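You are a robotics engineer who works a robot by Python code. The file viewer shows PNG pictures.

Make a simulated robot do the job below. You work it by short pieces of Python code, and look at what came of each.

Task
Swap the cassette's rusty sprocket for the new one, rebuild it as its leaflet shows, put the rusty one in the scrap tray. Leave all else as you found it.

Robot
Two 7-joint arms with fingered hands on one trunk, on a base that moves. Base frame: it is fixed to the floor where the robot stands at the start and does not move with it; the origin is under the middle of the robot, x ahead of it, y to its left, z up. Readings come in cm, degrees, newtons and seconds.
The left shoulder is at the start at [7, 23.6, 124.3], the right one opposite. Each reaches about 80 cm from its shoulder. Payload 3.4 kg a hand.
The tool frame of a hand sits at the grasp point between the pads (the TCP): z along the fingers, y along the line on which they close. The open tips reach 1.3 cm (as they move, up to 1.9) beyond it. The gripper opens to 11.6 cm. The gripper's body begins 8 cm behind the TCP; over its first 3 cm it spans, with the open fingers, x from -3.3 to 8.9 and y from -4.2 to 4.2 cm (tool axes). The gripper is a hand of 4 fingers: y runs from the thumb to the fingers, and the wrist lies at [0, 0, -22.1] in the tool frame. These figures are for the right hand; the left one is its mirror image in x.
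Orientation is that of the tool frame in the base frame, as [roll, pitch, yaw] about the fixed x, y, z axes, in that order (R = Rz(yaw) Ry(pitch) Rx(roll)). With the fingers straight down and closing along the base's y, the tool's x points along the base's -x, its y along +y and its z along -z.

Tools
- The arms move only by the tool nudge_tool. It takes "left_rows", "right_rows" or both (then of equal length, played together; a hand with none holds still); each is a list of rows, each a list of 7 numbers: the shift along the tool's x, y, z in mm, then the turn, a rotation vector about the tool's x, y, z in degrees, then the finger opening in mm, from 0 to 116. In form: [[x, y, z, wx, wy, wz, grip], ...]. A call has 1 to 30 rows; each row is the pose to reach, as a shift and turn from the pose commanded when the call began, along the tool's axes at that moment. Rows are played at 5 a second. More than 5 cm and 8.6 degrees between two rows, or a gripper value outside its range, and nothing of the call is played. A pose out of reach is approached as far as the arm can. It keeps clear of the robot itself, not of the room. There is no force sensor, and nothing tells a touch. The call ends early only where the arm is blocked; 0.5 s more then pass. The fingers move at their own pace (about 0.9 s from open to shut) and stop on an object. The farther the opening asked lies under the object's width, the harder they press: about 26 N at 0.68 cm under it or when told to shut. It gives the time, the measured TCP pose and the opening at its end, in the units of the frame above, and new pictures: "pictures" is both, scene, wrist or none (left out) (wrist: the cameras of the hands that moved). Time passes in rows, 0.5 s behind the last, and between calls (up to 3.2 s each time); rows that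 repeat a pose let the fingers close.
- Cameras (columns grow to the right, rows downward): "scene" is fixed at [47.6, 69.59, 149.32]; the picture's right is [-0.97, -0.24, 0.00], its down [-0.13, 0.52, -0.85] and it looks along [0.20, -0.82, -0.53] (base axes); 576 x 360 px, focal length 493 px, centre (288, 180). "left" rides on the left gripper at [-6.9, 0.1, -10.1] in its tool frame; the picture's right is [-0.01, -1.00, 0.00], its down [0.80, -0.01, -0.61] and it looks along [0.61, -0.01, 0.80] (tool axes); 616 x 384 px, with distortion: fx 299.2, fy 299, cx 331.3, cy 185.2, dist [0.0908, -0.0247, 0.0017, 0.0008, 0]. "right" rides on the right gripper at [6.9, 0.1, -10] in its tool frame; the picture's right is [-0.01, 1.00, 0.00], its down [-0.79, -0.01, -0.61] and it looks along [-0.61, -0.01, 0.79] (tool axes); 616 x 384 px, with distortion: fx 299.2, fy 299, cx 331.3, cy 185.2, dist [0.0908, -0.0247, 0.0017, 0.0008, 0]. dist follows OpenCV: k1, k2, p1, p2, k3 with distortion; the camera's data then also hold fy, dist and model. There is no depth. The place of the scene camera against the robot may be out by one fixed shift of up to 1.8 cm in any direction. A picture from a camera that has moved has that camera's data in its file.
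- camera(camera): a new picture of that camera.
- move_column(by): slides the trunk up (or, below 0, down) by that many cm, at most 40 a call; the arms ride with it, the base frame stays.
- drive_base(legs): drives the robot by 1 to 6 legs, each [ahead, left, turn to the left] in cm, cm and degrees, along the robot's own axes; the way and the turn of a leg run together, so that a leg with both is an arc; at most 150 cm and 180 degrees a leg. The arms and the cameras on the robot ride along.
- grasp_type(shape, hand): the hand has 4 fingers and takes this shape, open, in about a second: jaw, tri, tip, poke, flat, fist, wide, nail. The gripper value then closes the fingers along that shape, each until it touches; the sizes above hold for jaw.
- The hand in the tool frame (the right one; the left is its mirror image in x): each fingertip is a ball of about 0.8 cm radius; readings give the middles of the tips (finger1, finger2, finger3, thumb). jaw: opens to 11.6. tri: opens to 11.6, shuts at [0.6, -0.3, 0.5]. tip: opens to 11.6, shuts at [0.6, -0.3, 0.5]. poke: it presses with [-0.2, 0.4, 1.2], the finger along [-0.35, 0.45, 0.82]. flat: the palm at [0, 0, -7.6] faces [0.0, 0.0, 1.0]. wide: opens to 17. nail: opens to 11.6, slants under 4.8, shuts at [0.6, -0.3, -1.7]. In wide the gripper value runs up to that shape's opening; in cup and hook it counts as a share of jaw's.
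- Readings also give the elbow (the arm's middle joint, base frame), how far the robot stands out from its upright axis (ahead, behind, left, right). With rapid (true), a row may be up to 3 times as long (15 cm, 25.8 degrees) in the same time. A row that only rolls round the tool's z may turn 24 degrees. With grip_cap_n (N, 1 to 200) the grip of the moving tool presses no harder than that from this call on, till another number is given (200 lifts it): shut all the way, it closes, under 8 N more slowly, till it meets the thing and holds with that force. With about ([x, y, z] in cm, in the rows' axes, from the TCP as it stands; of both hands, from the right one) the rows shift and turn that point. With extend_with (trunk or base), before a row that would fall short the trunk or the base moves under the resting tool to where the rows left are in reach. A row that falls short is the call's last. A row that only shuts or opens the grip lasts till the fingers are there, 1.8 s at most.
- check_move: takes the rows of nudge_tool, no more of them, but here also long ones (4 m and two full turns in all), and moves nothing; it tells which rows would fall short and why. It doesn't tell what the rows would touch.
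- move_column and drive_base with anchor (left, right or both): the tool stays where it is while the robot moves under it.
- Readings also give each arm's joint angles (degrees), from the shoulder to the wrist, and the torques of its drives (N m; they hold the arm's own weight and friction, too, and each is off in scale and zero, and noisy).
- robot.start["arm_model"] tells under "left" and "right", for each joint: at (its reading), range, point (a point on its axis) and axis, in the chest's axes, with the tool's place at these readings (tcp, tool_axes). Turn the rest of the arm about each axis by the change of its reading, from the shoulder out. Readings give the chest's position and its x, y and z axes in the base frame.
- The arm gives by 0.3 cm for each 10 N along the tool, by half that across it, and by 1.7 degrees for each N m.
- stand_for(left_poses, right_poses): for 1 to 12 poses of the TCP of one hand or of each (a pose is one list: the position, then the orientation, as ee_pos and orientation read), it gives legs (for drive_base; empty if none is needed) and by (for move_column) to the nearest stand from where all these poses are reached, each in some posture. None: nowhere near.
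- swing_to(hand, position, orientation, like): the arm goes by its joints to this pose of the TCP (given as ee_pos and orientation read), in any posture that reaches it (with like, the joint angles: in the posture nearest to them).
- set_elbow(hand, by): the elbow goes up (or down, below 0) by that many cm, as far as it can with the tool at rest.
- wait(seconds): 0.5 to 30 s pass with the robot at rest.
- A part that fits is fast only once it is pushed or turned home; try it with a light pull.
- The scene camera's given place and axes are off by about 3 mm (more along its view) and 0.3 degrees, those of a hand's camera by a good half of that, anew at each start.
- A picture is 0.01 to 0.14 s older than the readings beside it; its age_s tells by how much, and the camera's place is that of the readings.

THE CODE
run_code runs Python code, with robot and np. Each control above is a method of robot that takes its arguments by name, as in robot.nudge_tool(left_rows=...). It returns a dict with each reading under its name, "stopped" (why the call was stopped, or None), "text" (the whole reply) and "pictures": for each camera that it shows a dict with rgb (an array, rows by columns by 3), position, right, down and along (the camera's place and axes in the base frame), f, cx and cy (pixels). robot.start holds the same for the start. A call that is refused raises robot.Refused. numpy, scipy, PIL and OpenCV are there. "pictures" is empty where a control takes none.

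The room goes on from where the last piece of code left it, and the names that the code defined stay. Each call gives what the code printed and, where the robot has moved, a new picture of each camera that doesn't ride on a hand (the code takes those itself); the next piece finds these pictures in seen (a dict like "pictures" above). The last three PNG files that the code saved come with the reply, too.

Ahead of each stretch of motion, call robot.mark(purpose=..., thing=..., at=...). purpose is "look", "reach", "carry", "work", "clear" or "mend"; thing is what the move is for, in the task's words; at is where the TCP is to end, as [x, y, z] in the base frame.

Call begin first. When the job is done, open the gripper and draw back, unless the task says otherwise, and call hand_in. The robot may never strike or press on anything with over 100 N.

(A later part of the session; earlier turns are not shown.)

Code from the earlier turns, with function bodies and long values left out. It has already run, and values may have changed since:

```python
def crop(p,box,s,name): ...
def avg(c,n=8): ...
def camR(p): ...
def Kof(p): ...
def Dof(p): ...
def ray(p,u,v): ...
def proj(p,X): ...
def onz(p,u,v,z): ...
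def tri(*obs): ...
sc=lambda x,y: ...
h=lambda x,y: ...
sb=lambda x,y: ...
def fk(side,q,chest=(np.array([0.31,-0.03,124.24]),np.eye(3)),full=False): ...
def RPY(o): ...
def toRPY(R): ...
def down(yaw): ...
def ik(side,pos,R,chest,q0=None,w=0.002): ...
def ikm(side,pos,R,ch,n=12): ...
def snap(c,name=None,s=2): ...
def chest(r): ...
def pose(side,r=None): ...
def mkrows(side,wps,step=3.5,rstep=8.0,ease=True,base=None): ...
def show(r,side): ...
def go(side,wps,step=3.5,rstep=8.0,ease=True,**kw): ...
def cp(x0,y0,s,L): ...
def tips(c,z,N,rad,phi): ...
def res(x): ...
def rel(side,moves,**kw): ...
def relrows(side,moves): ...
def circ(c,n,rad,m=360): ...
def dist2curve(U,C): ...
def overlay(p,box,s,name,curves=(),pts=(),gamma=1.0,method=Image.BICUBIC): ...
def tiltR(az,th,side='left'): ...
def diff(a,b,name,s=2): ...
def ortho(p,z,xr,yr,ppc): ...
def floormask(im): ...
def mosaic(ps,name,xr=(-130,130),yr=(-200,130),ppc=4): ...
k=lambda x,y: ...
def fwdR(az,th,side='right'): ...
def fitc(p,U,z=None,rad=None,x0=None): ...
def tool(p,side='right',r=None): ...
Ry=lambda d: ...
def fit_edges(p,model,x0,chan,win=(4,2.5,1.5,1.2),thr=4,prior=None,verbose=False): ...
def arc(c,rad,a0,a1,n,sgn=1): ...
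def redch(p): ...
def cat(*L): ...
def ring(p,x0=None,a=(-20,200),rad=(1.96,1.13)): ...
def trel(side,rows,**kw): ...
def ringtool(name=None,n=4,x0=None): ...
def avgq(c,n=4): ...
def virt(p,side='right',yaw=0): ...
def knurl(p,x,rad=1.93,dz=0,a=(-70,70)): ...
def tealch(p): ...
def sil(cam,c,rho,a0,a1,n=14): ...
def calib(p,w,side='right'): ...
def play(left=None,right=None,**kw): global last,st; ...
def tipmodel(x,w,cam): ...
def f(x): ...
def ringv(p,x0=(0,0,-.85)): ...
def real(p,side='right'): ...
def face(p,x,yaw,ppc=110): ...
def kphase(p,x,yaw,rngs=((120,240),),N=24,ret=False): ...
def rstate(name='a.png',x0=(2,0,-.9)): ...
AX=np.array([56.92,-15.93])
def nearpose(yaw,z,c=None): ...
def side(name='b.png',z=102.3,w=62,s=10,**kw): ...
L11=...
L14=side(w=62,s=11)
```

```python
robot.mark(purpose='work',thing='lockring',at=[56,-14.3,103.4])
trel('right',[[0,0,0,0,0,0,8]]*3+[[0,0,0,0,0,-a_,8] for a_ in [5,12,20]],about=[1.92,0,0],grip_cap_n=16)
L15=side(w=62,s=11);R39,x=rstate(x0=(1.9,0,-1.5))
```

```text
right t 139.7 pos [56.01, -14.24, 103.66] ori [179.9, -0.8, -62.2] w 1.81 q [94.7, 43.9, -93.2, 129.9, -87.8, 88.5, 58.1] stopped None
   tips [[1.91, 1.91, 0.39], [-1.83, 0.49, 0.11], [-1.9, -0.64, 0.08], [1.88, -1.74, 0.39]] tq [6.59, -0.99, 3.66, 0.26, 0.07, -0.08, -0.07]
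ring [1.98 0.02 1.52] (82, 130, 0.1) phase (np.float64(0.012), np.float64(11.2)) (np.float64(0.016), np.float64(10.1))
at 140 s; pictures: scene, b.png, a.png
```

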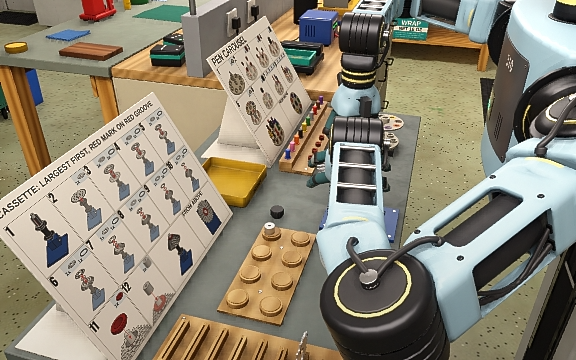

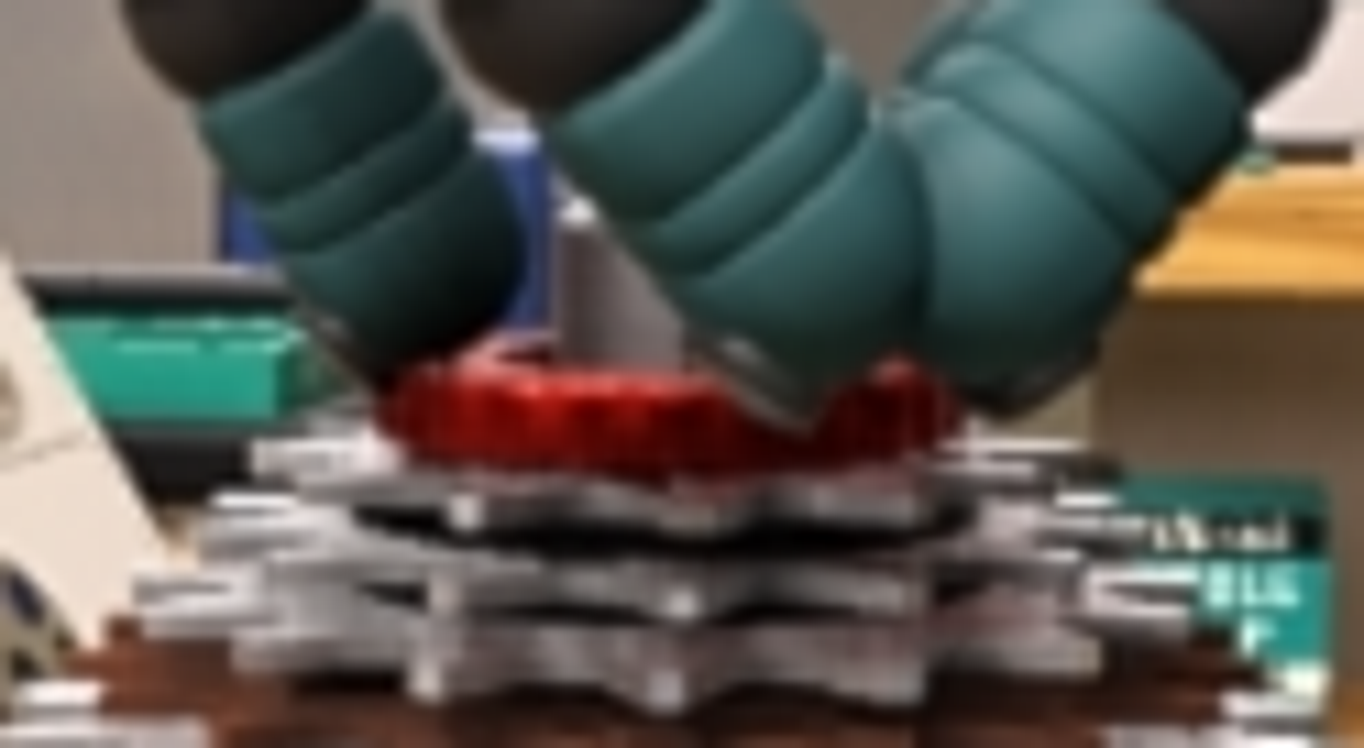

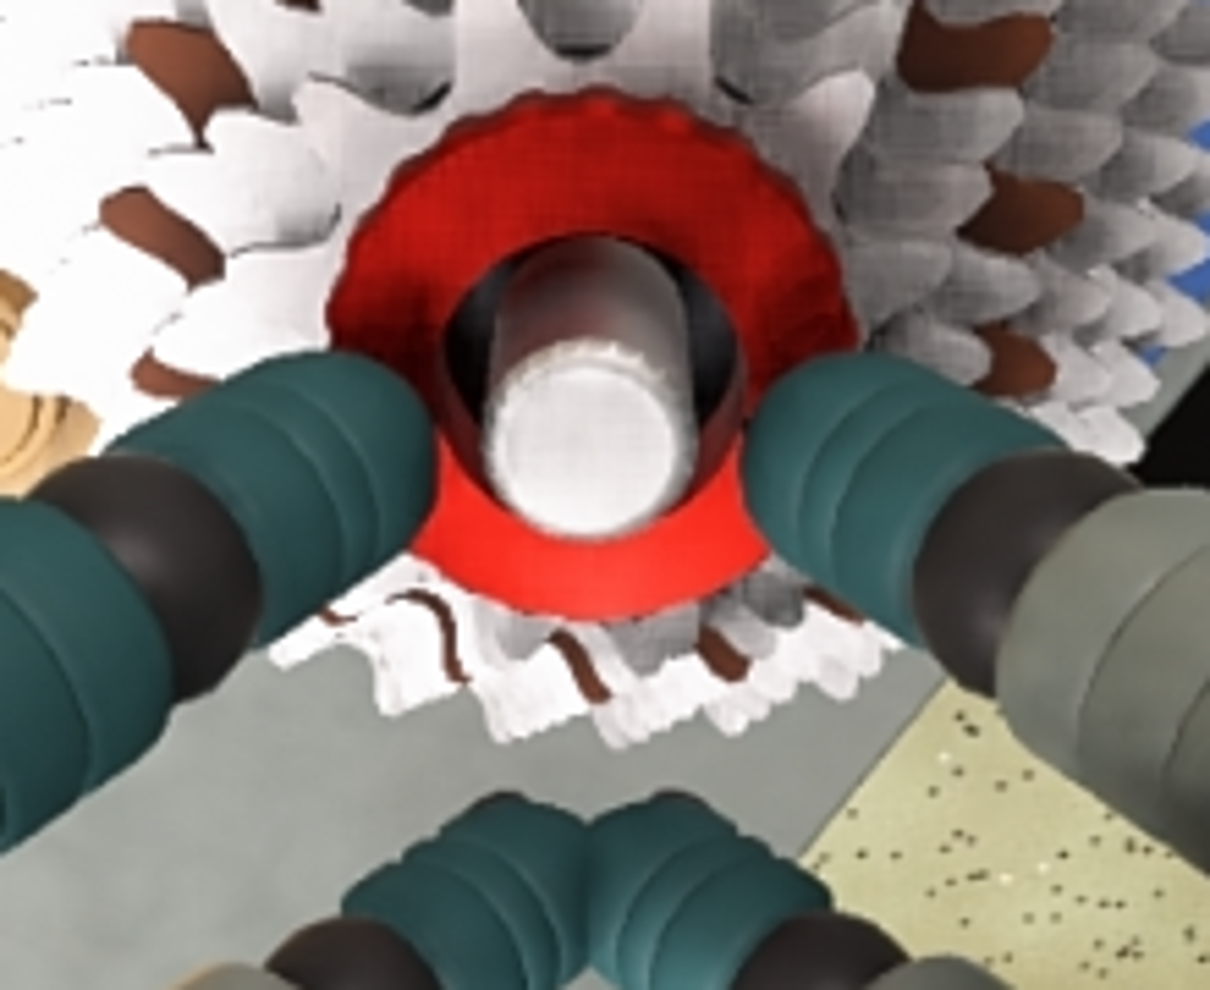

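```python
def turn(total,g,dz=0.,step=8.4,about=(1.95,0,0),**kw):
    n=int(np.ceil(abs(total)/step))+1;w=np.ones(n);w[0]=w[-1]=.5;A=np.cumsum(w)/w.sum()
    return trel('right',[[0,0,-dz*10*a_,0,0,-total*a_,g] for a_ in A],about=list(about),**kw)
turn(152,8,.03)
L16=side(w=62,s=11);R40,x=rstate(x0=(1.9,0,-1.5))
```

```text
right t 144.1 pos [56.88, -18.12, 103.62] ori [179.9, -0.2, 90.0] w 1.81 q [90.9, 53.0, -90.0, 131.3, -89.3, 90.0, -101.6] stopped None
   tips [[1.91, 1.91, 0.39], [-1.83, 0.49, 0.11], [-1.9, -0.64, 0.08], [1.81, -1.74, 0.41]] tq [5.01, -1.45, 3.2, 0.52, -0.06, -0.66, 0.0]
ring [1.89 0.04 1.61] (87, 130, 0.11) phase (np.float64(0.022), np.float64(14.3)) (np.float64(0.011), np.float64(13.2))
at 144 s; pictures: scene, b.png, a.png
```

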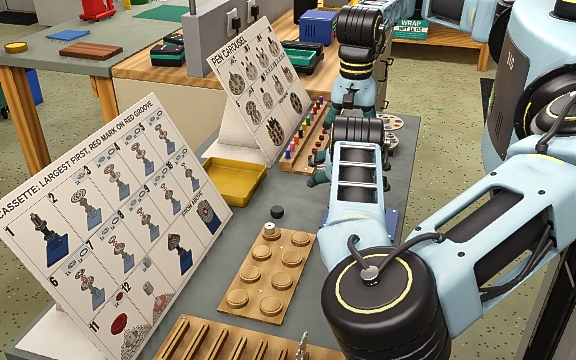

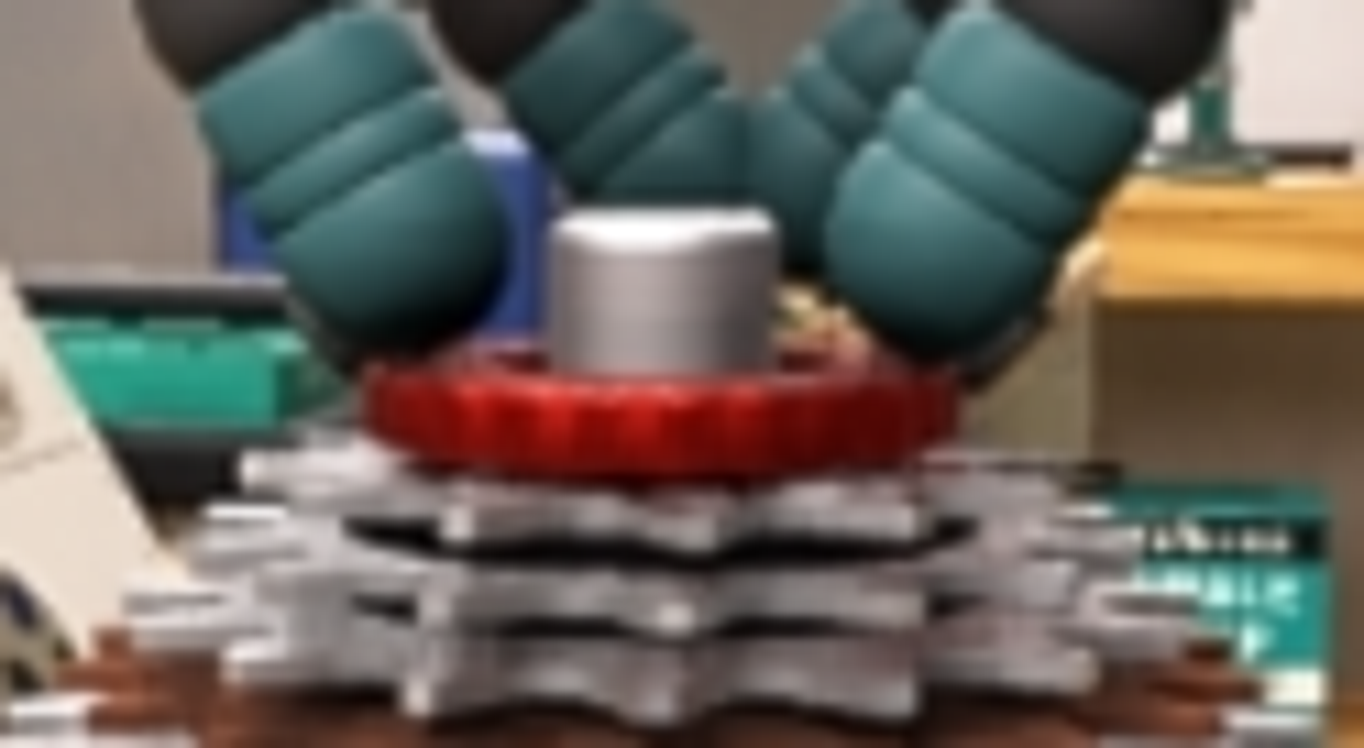

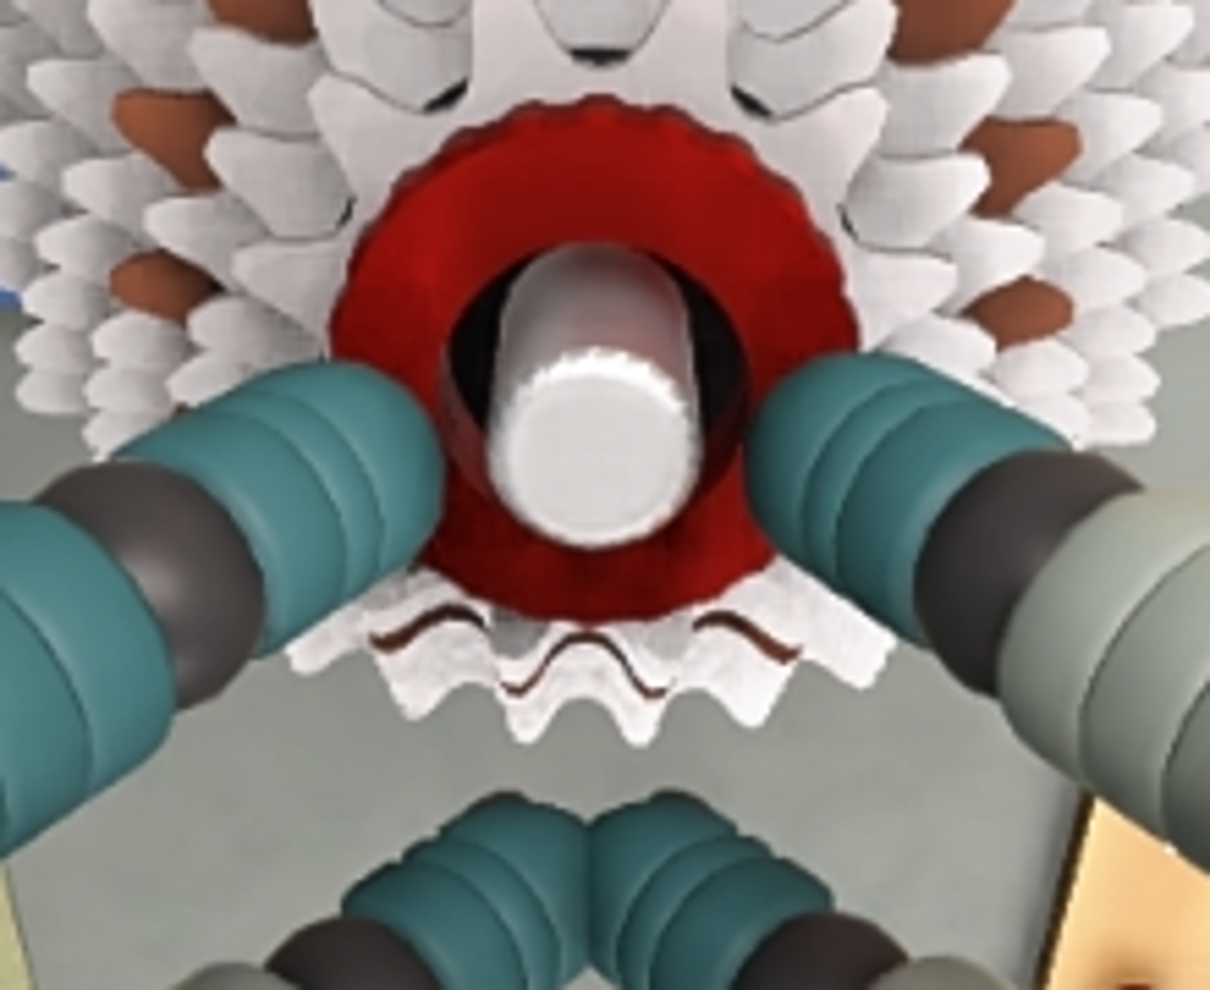

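```python
def ringh(p):
    """height of the red band's lower and upper edge over the rusty sprocket's near teeth, from the side camera (cm)"""
    u,v=proj(p,[*AX,102.0])[0];u=int(round(u));v=int(round(v));a=p['rgb'].astype(float)
    red=(a[...,0]-a[...,1])/(a.sum(2)+20)
    prof=red[v-48:v+14,u-9:u+10].mean(1);y=np.arange(v-48,v+14);yy=np.arange(y[0],y[-1],.02);f=np.interp(yy,y,prof)
    m=(yy>v-14)&(yy<v+10);pk=f[m].max();i=np.where(m&(f>pk*.5))[0];lo,hi=yy[i[0]],yy[i[-1]]
    m2=(yy<v-16);w=np.maximum(f-np.median(f[m2])-.03,0)*m2;ref=(w*yy).sum()/w.sum()
    return round((lo-ref)*19.8/299,3),round((hi-ref)*19.8/299,3)
print([ringh(p) for p in (L11,L14,L15,L16)])
turn(54,8,.01)
L17=side(w=62,s=11);print(ringh(L17))
rows=[[0,0,-4,0,0,0,28],[0,0,-8,0,0,6,28]]+[[0,0,-8,0,0,a_,28] for a_ in np.linspace(22,312,14)]
print(robot.check_move(right_rows=[[float(v) for v in r_] for r_ in rows],about=[1.95,0,0])['text'])
```

```text
[(np.float64(1.678), np.float64(2.121)), (np.float64(1.628), np.float64(2.114)), (np.float64(1.607), np.float64(2.097)), (np.float64(1.641), np.float64(2.194))]
right t 146.0 pos [58.59, -17.44, 103.52] ori [179.9, 0.0, 143.7] w 1.81 q [92.1, 49.8, -90.3, 127.0, -88.4, 90.2, -156.7] stopped None
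   tips [[1.91, 1.91, 0.39], [-1.83, 0.49, 0.11], [-1.9, -0.64, 0.08], [1.81, -1.74, 0.41]] tq [4.96, -2.47, 3.47, 0.74, 0.29, -0.66, 0.06]
(np.float64(1.636), np.float64(2.197))
every row is in reach
right fingertips at the last pose, as now bent (base frame): [[56.5, -14.2, 103.5], [60.5, -14.7, 103.8], [60.8, -15.8, 103.8], [57.4, -17.8, 103.5]]
at 146 s; pictures: scene, b.png
```

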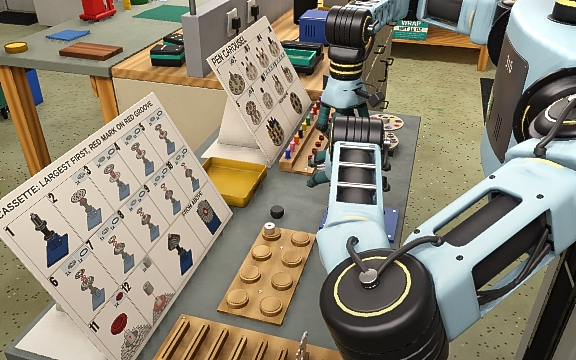

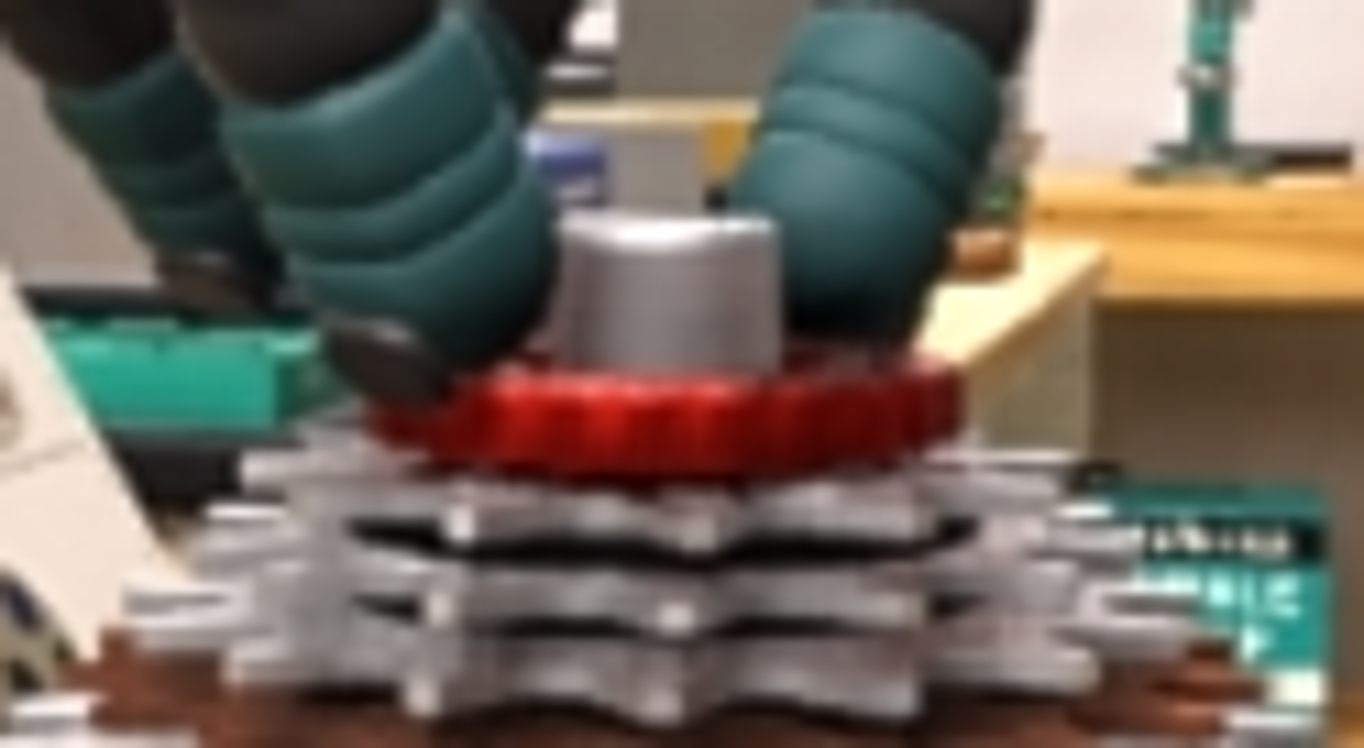

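```python
def back(total,g=26,lift=8.5):
    n=int(np.ceil(abs(total)/20))+1;w=np.ones(n);w[0]=w[-1]=.5;A=np.cumsum(w)/w.sum()*total
    rows=[[0,0,-2,0,0,0,g],[0,0,-lift+2,0,0,0,g],[0,0,-lift,0,0,0,g]]+[[0,0,-lift,0,0,a_,g] for a_ in A]
    return trel('right',rows,about=[1.95,0,0],rapid=True)
robot.mark(purpose='reach',thing='lockring',at=[58.8,-15.5,104])
back(312)
L18=side(w=62,s=11);print(ringh(L18));R41,x=rstate(x0=(1.9,0,-1.9))
```

```text
right t 150.6 pos [58.9, -15.6, 103.97] ori [-180.0, -0.4, -167.8] w 2.53 q [97.3, 45.7, -95.5, 125.0, -85.9, 87.0, 156.7] stopped None
   tips [[1.9, 2.09, 0.55], [-1.88, 2.07, 0.43], [-1.9, -2.09, 0.46], [1.81, -2.29, 0.39]] tq [11.39, -0.14, 9.06, 0.01, -0.12, 0.08, 0.0]
(np.float64(1.672), np.float64(2.21))
ring [ 1.82 -0.11  1.88] (100, 130, 0.2) phase (np.float64(0.017), np.float64(7.1)) (np.float64(0.008), np.float64(6.4))
at 151 s; pictures: scene, b.png, a.png
```

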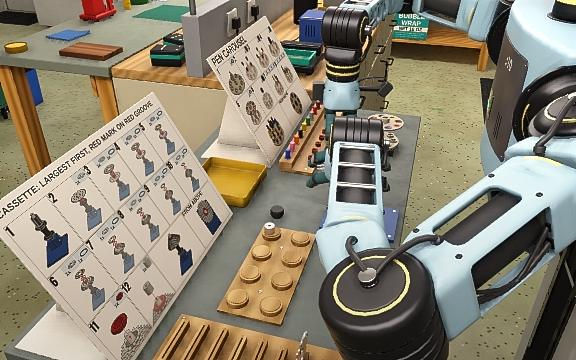

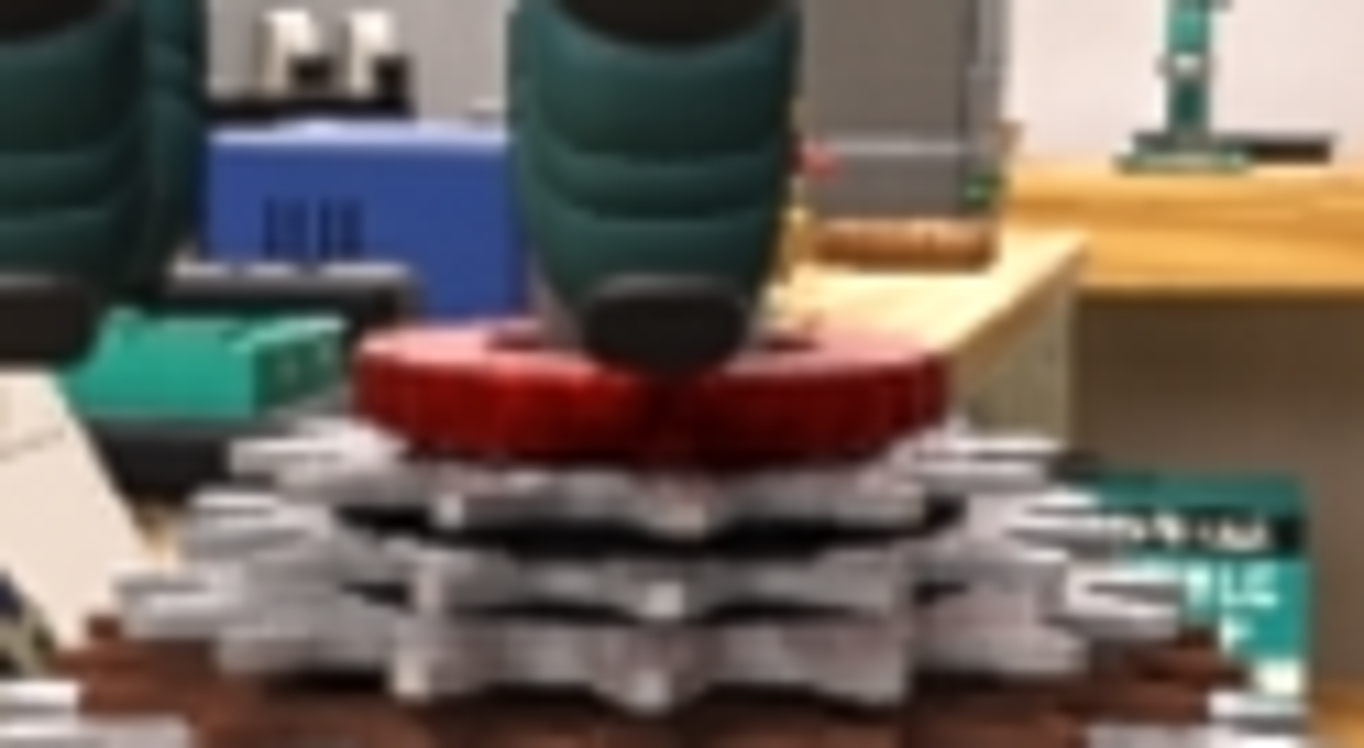

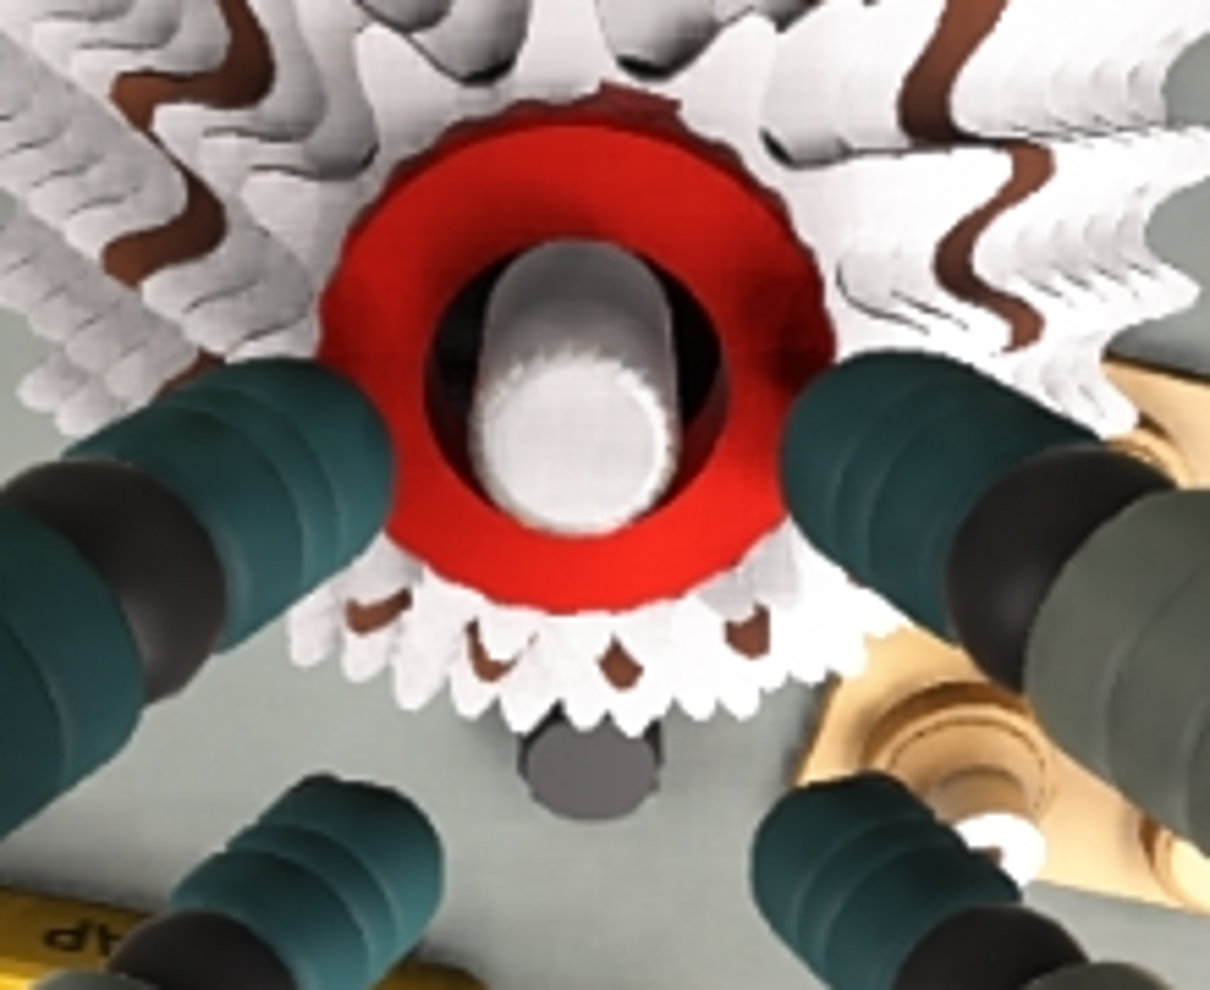

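```python
def stroke(x,total=310,down_=None,g=8,pitch=.1,step=14,cap=16,target=1.08):
    dx,dy=(x[0]-1.93)*10,x[1]*10;dz=(x[2]-target)*10 if down_ is None else down_
    n=int(np.ceil(abs(total)/step))+1;w=np.ones(n);w[0]=w[-1]=.5;A=np.cumsum(w)/w.sum()*total
    rows=[[dx,dy,dz*.5,0,0,0,24],[dx,dy,dz,0,0,0,24],[dx,dy,dz,0,0,0,24],[dx,dy,dz,0,0,0,g],[dx,dy,dz,0,0,0,g]]+[[dx,dy,dz-pitch*10*a_/360,0,0,-a_,g] for a_ in A]
    return trel('right',rows,about=[1.93,0,0],rapid=True,grip_cap_n=cap)
robot.mark(purpose='work',thing='lockring',at=[58.6,-17.4,103.6])
stroke(x)
L19=side(w=62,s=11);print(ringh(L19));R42,x=rstate(x0=(1.9,0,-1.55))
```

```text
right t 156.9 pos [58.48, -17.46, 103.66] ori [-179.6, -0.2, 142.2] w 1.65 q [92.7, 49.8, -91.3, 126.7, -87.8, 89.7, -155.4] stopped None
   tips [[1.91, 1.89, 0.39], [-1.9, 0.58, 0.2], [-1.89, -0.5, 0.2], [1.81, -1.75, 0.48]] tq [6.64, -1.66, 4.29, -0.13, -0.6, -0.56, 0.03]
(np.float64(1.675), np.float64(2.273))
ring [1.84 0.04 1.6 ] (81, 130, 0.2) phase (np.float64(0.006), np.float64(4.6)) (np.float64(0.014), np.float64(2.5))
at 157 s; pictures: scene, b.png, a.png
```

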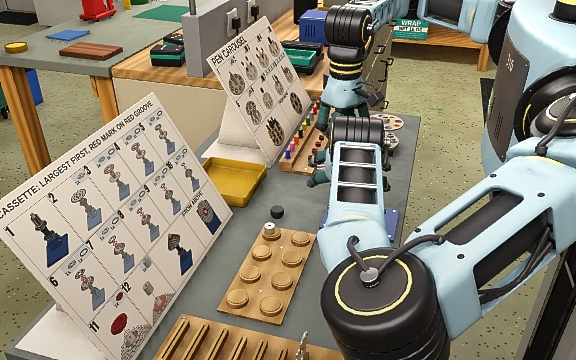

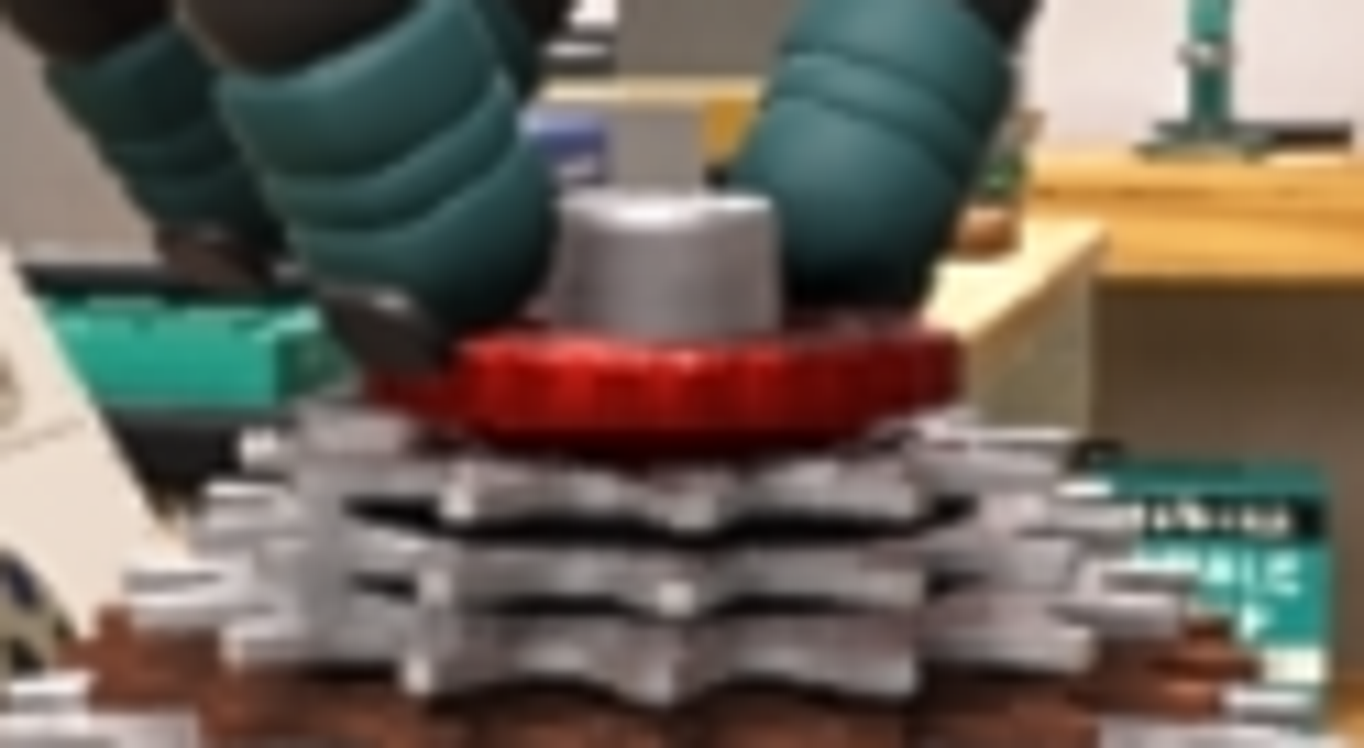

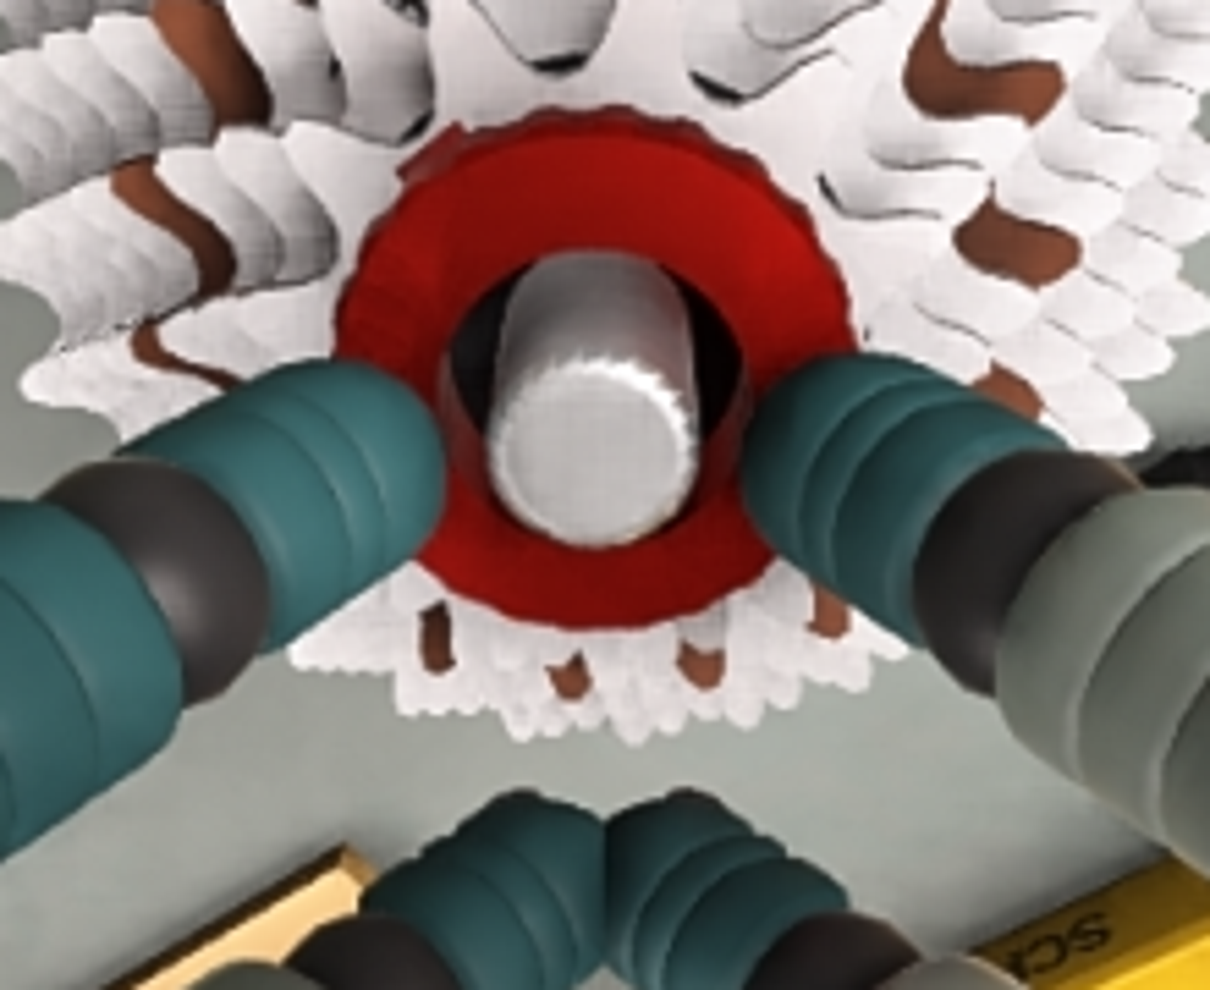

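```python
robot.mark(purpose='reach',thing='lockring',at=[58.8,-15.5,104.1])
back(310);L20=side(name='c.png',w=62,s=11);print(ringh(L20));R43,x=rstate(None,x0=(1.9,0,-1.9))
robot.mark(purpose='work',thing='lockring',at=[58.6,-17.4,103.7])
stroke(x)
L21=side(w=62,s=11);print(ringh(L21));R44,x=rstate(x0=(1.9,0,-1.55))
```

```text
right t 161.5 pos [58.98, -15.75, 104.1] ori [-179.7, -0.3, -167.9] w 2.69 q [99.6, 45.4, -97.5, 124.7, -84.9, 86.1, 156.7] stopped None
   tips [[1.9, 2.04, 0.32], [-1.92, 2.04, 0.53], [-1.85, -2.08, 0.48], [1.84, -2.15, 0.39]] tq [10.24, -0.46, 8.29, -0.57, -0.25, -0.09, 0.05]
(np.float64(1.697), np.float64(2.265))
ring [ 1.91 -0.02  2.01] (102, 130, 0.2) phase (np.float64(0.014), np.float64(2.6)) (np.float64(0.012), np.float64(1.3))
right t 167.8 pos [58.44, -17.43, 103.79] ori [-179.8, -0.4, 142.3] w 1.89 q [95.6, 49.8, -93.9, 126.6, -86.6, 88.2, -155.7] stopped None
   tips [[1.88, 1.82, 0.33], [-1.84, 0.6, 0.08], [-1.94, -0.49, 0.09], [1.73, -1.63, 0.39]] tq [5.89, -2.0, 4.03, -0.22, -0.58, -0.7, 0.06]
(np.float64(1.709), np.float64(2.386))
ring [1.88 0.05 1.57] (81, 130, 0.2) phase (np.float64(0.015), np.float64(9.0)) (np.float64(0.012), np.float64(9.2))
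at 168 s; pictures: scene, c.png, b.png, a.png
```

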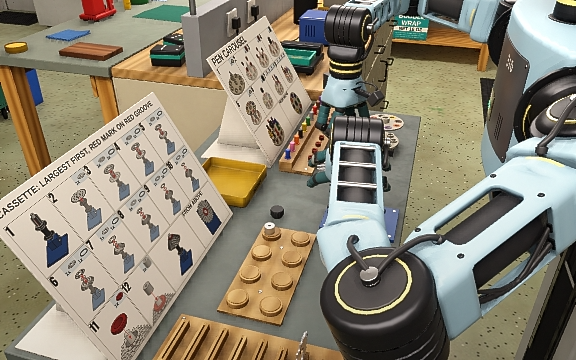

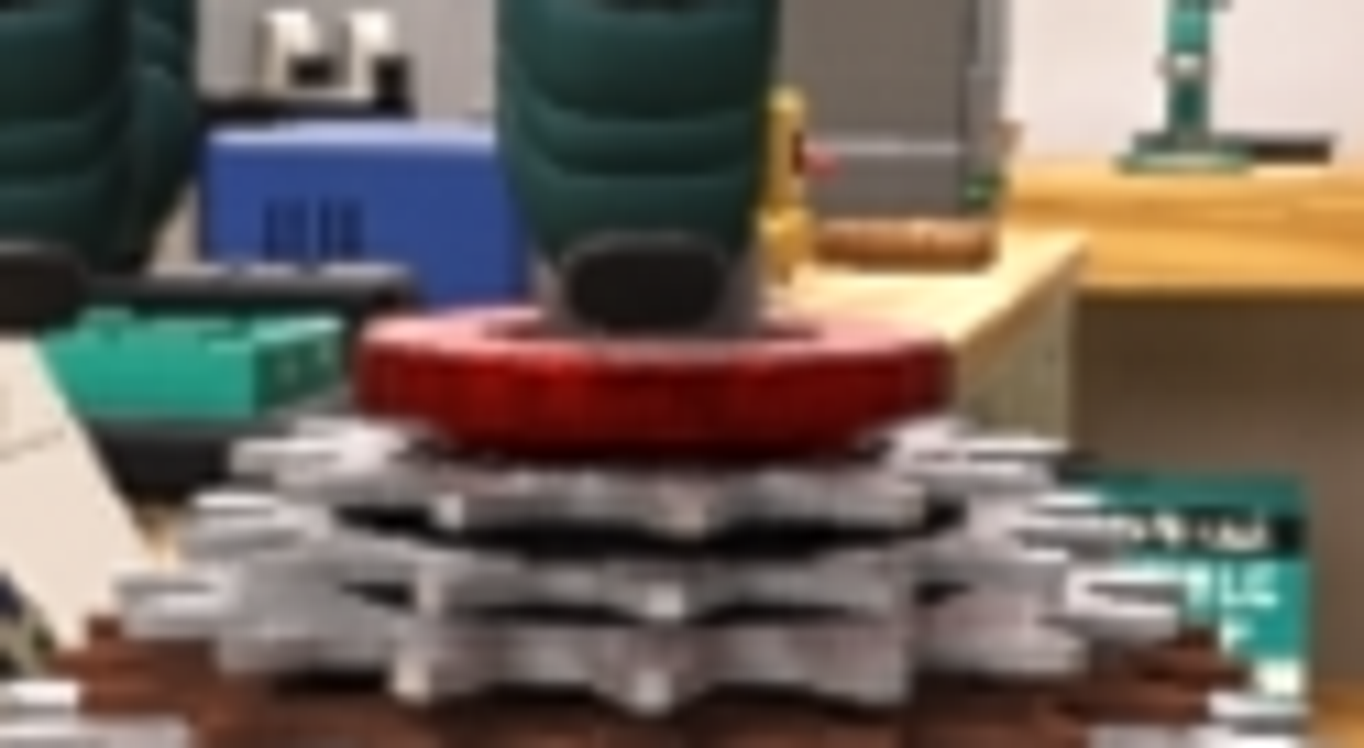

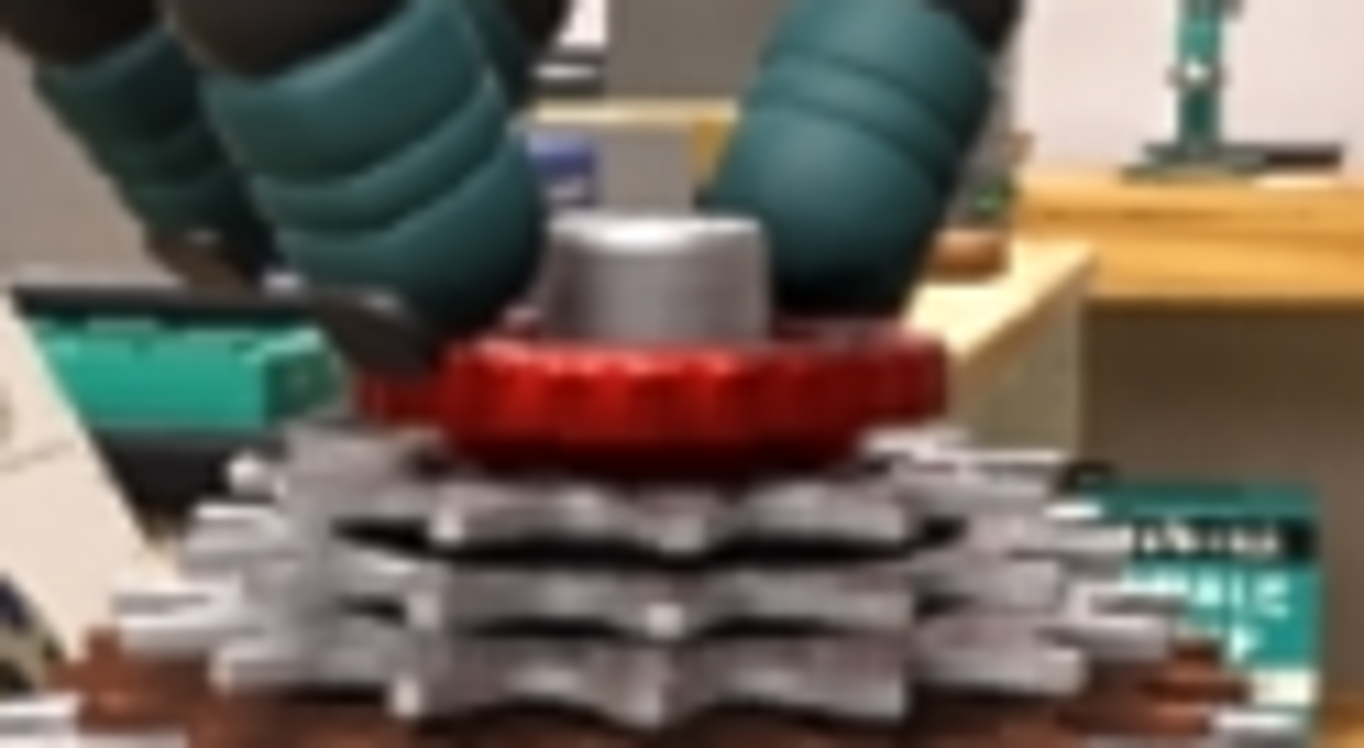

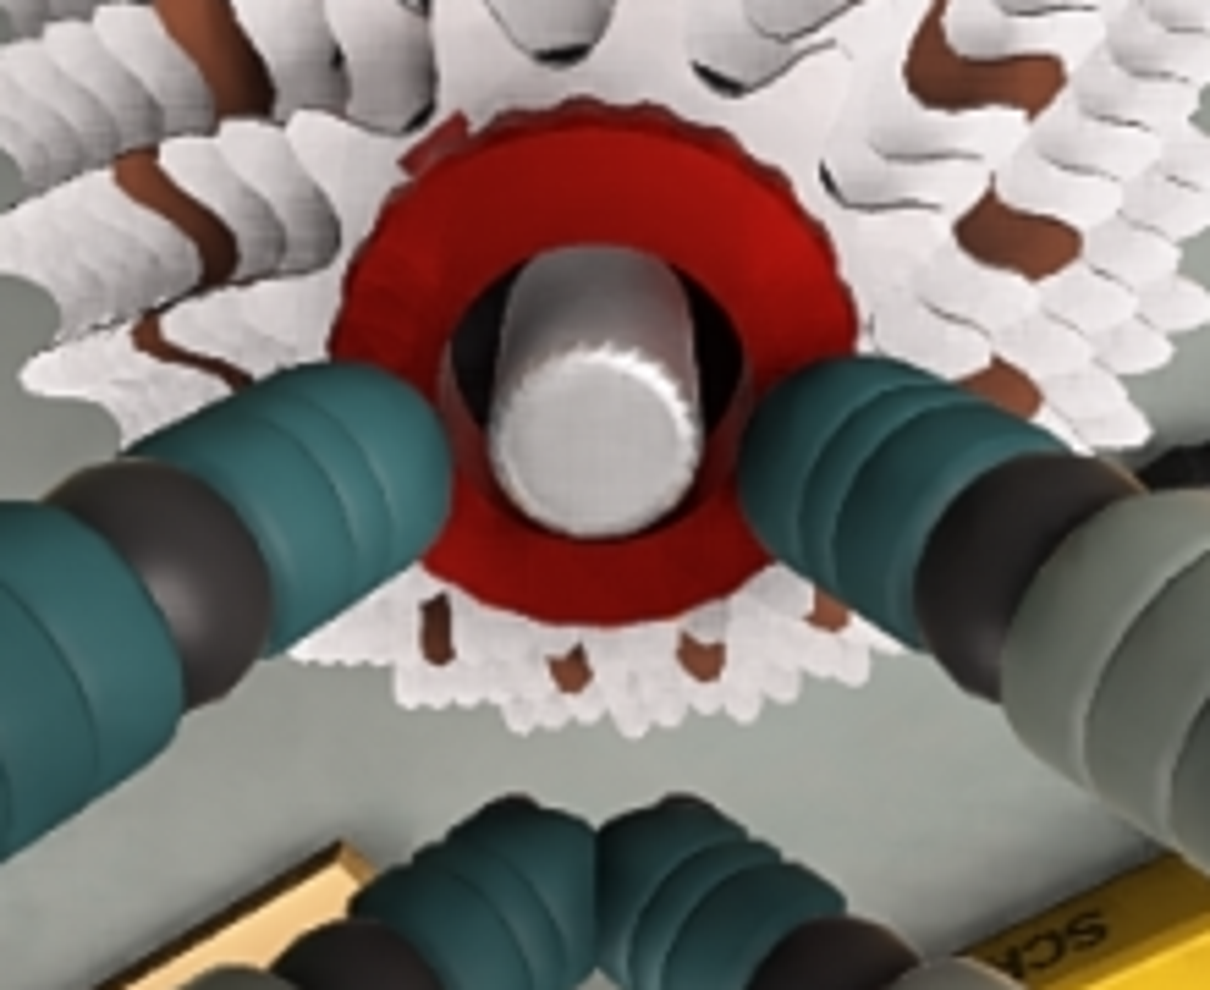

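```python
robot.mark(purpose='work',thing='lockring',at=[58.4,-17.4,103.8])
back(310)
p,x=rstate('a.png',x0=(1.9,0,-1.9))
print(ringh(side('b.png',w=62,s=11)))
```

```text
right t 172.4 pos [58.99, -15.58, 104.05] ori [-179.9, -0.2, -168.0] w 2.52 q [101.4, 45.4, -99.3, 124.8, -84.0, 84.7, 156.4] stopped None
   tips [[1.88, 2.06, 0.6], [-1.85, 2.16, 0.53], [-1.91, -2.09, 0.5], [1.86, -2.13, 0.52]] tq [11.09, -0.57, 9.02, -0.24, -0.16, -0.05, 0.06]
ring [ 1.93 -0.04  1.89] (102, 130, 0.2) phase (np.float64(0.009), np.float64(8.9)) (np.float64(0.009), np.float64(11.1))
(np.float64(1.693), np.float64(2.373))
at 172 s; pictures: scene, a.png, b.png
```

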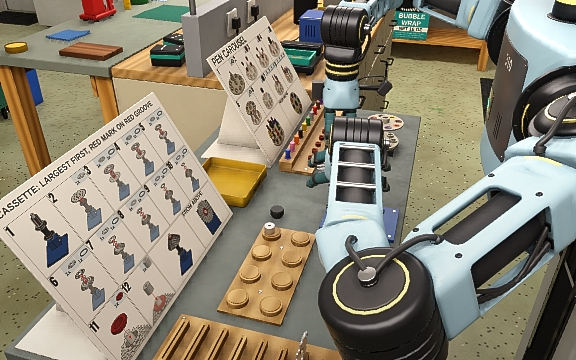

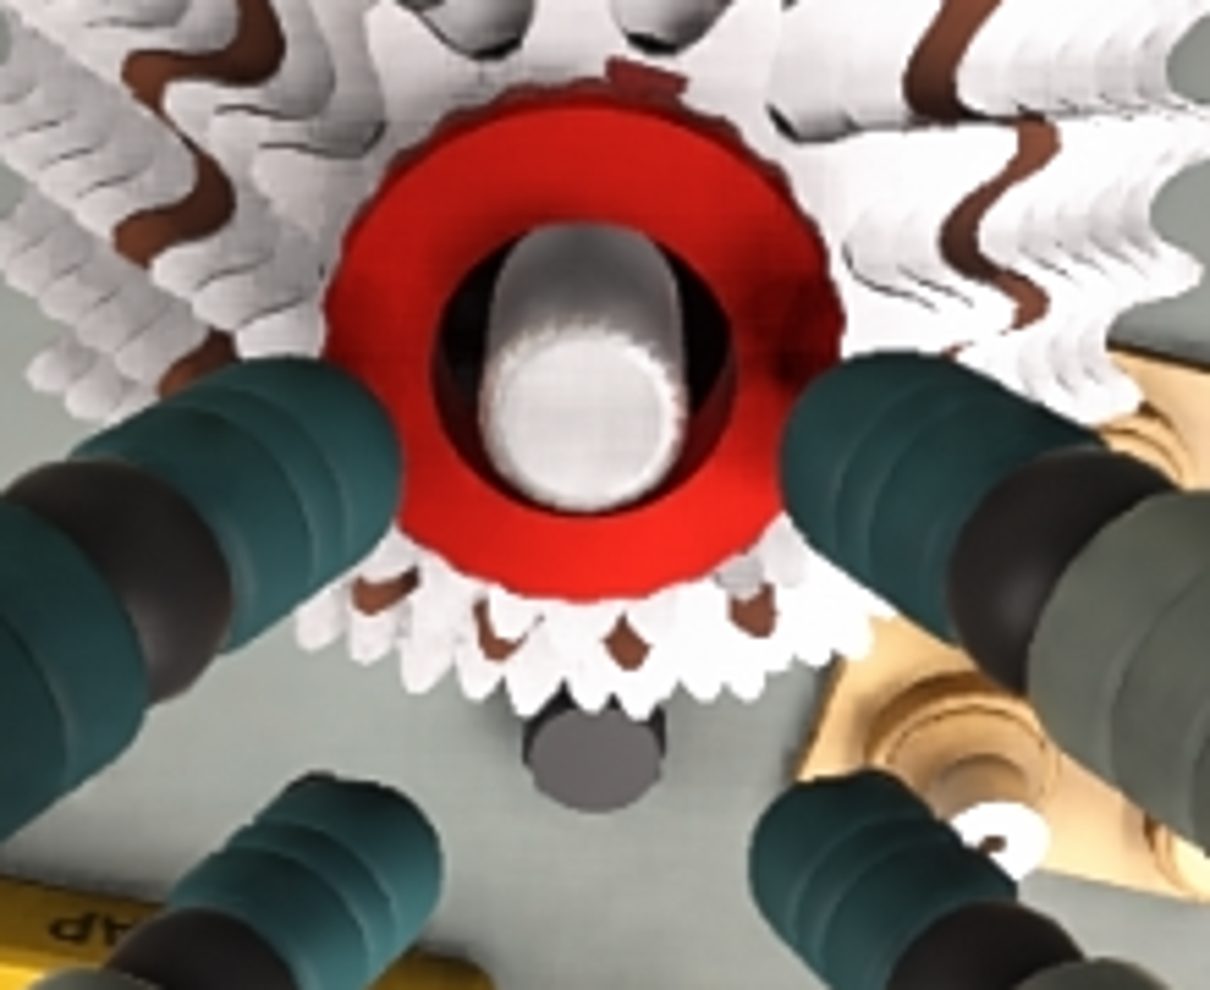

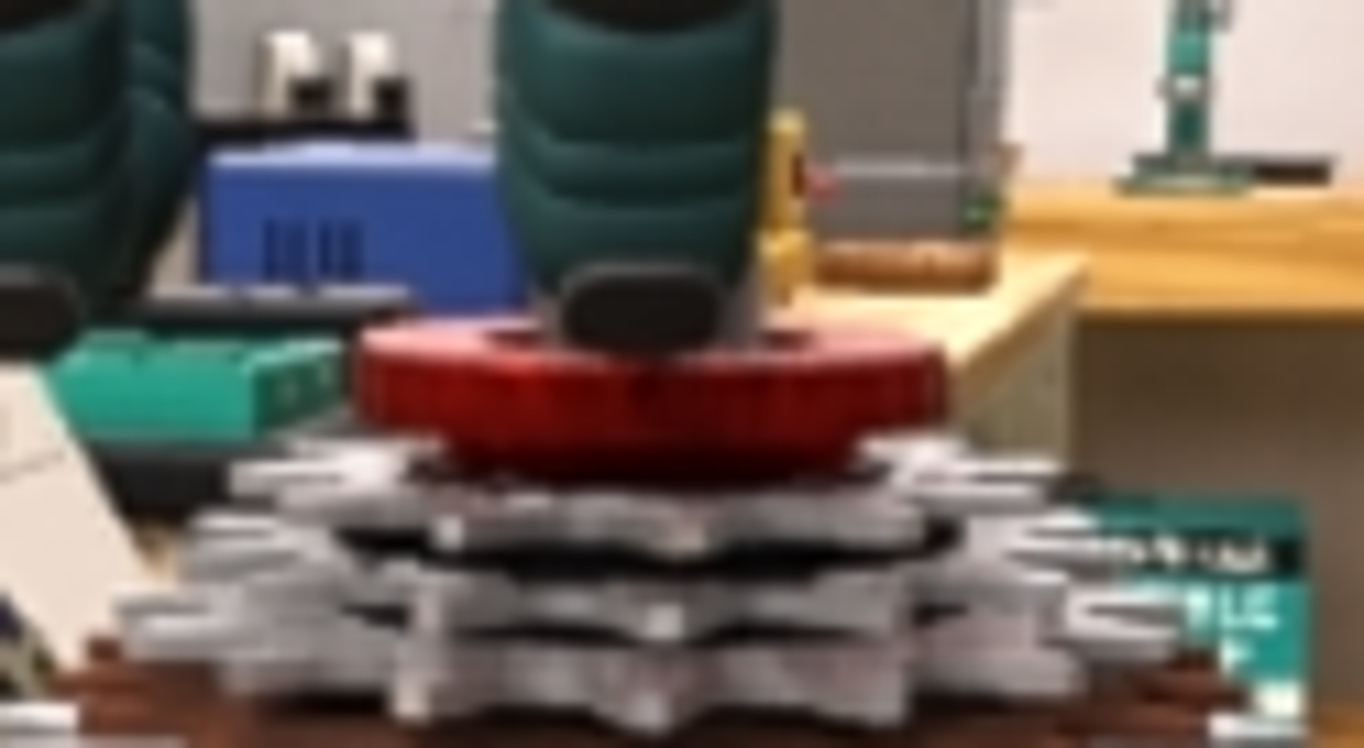

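```python
stroke(x)
print(ringh(side('b.png',w=62,s=11)))
p,x2=rstate('a.png',x0=(1.9,0,-1.5))
```

```text
right t 178.8 pos [58.4, -17.48, 104.0] ori [-179.9, 0.0, 142.1] w 1.32 q [96.8, 49.8, -94.8, 126.7, -86.1, 87.9, -155.4] stopped None
   tips [[1.91, 1.9, 0.4], [-1.94, 0.47, 0.21], [-1.89, -0.49, 0.17], [1.89, -1.73, 0.51]] tq [5.47, -1.98, 4.16, -0.34, -0.45, -0.83, 0.1]
(np.float64(1.718), np.float64(2.455))
ring [1.92 0.09 1.68] (84, 130, 0.18) phase (np.float64(0.016), np.float64(0.9)) (np.float64(0.01), np.float64(2.5))
at 179 s; pictures: scene, b.png, a.png
```

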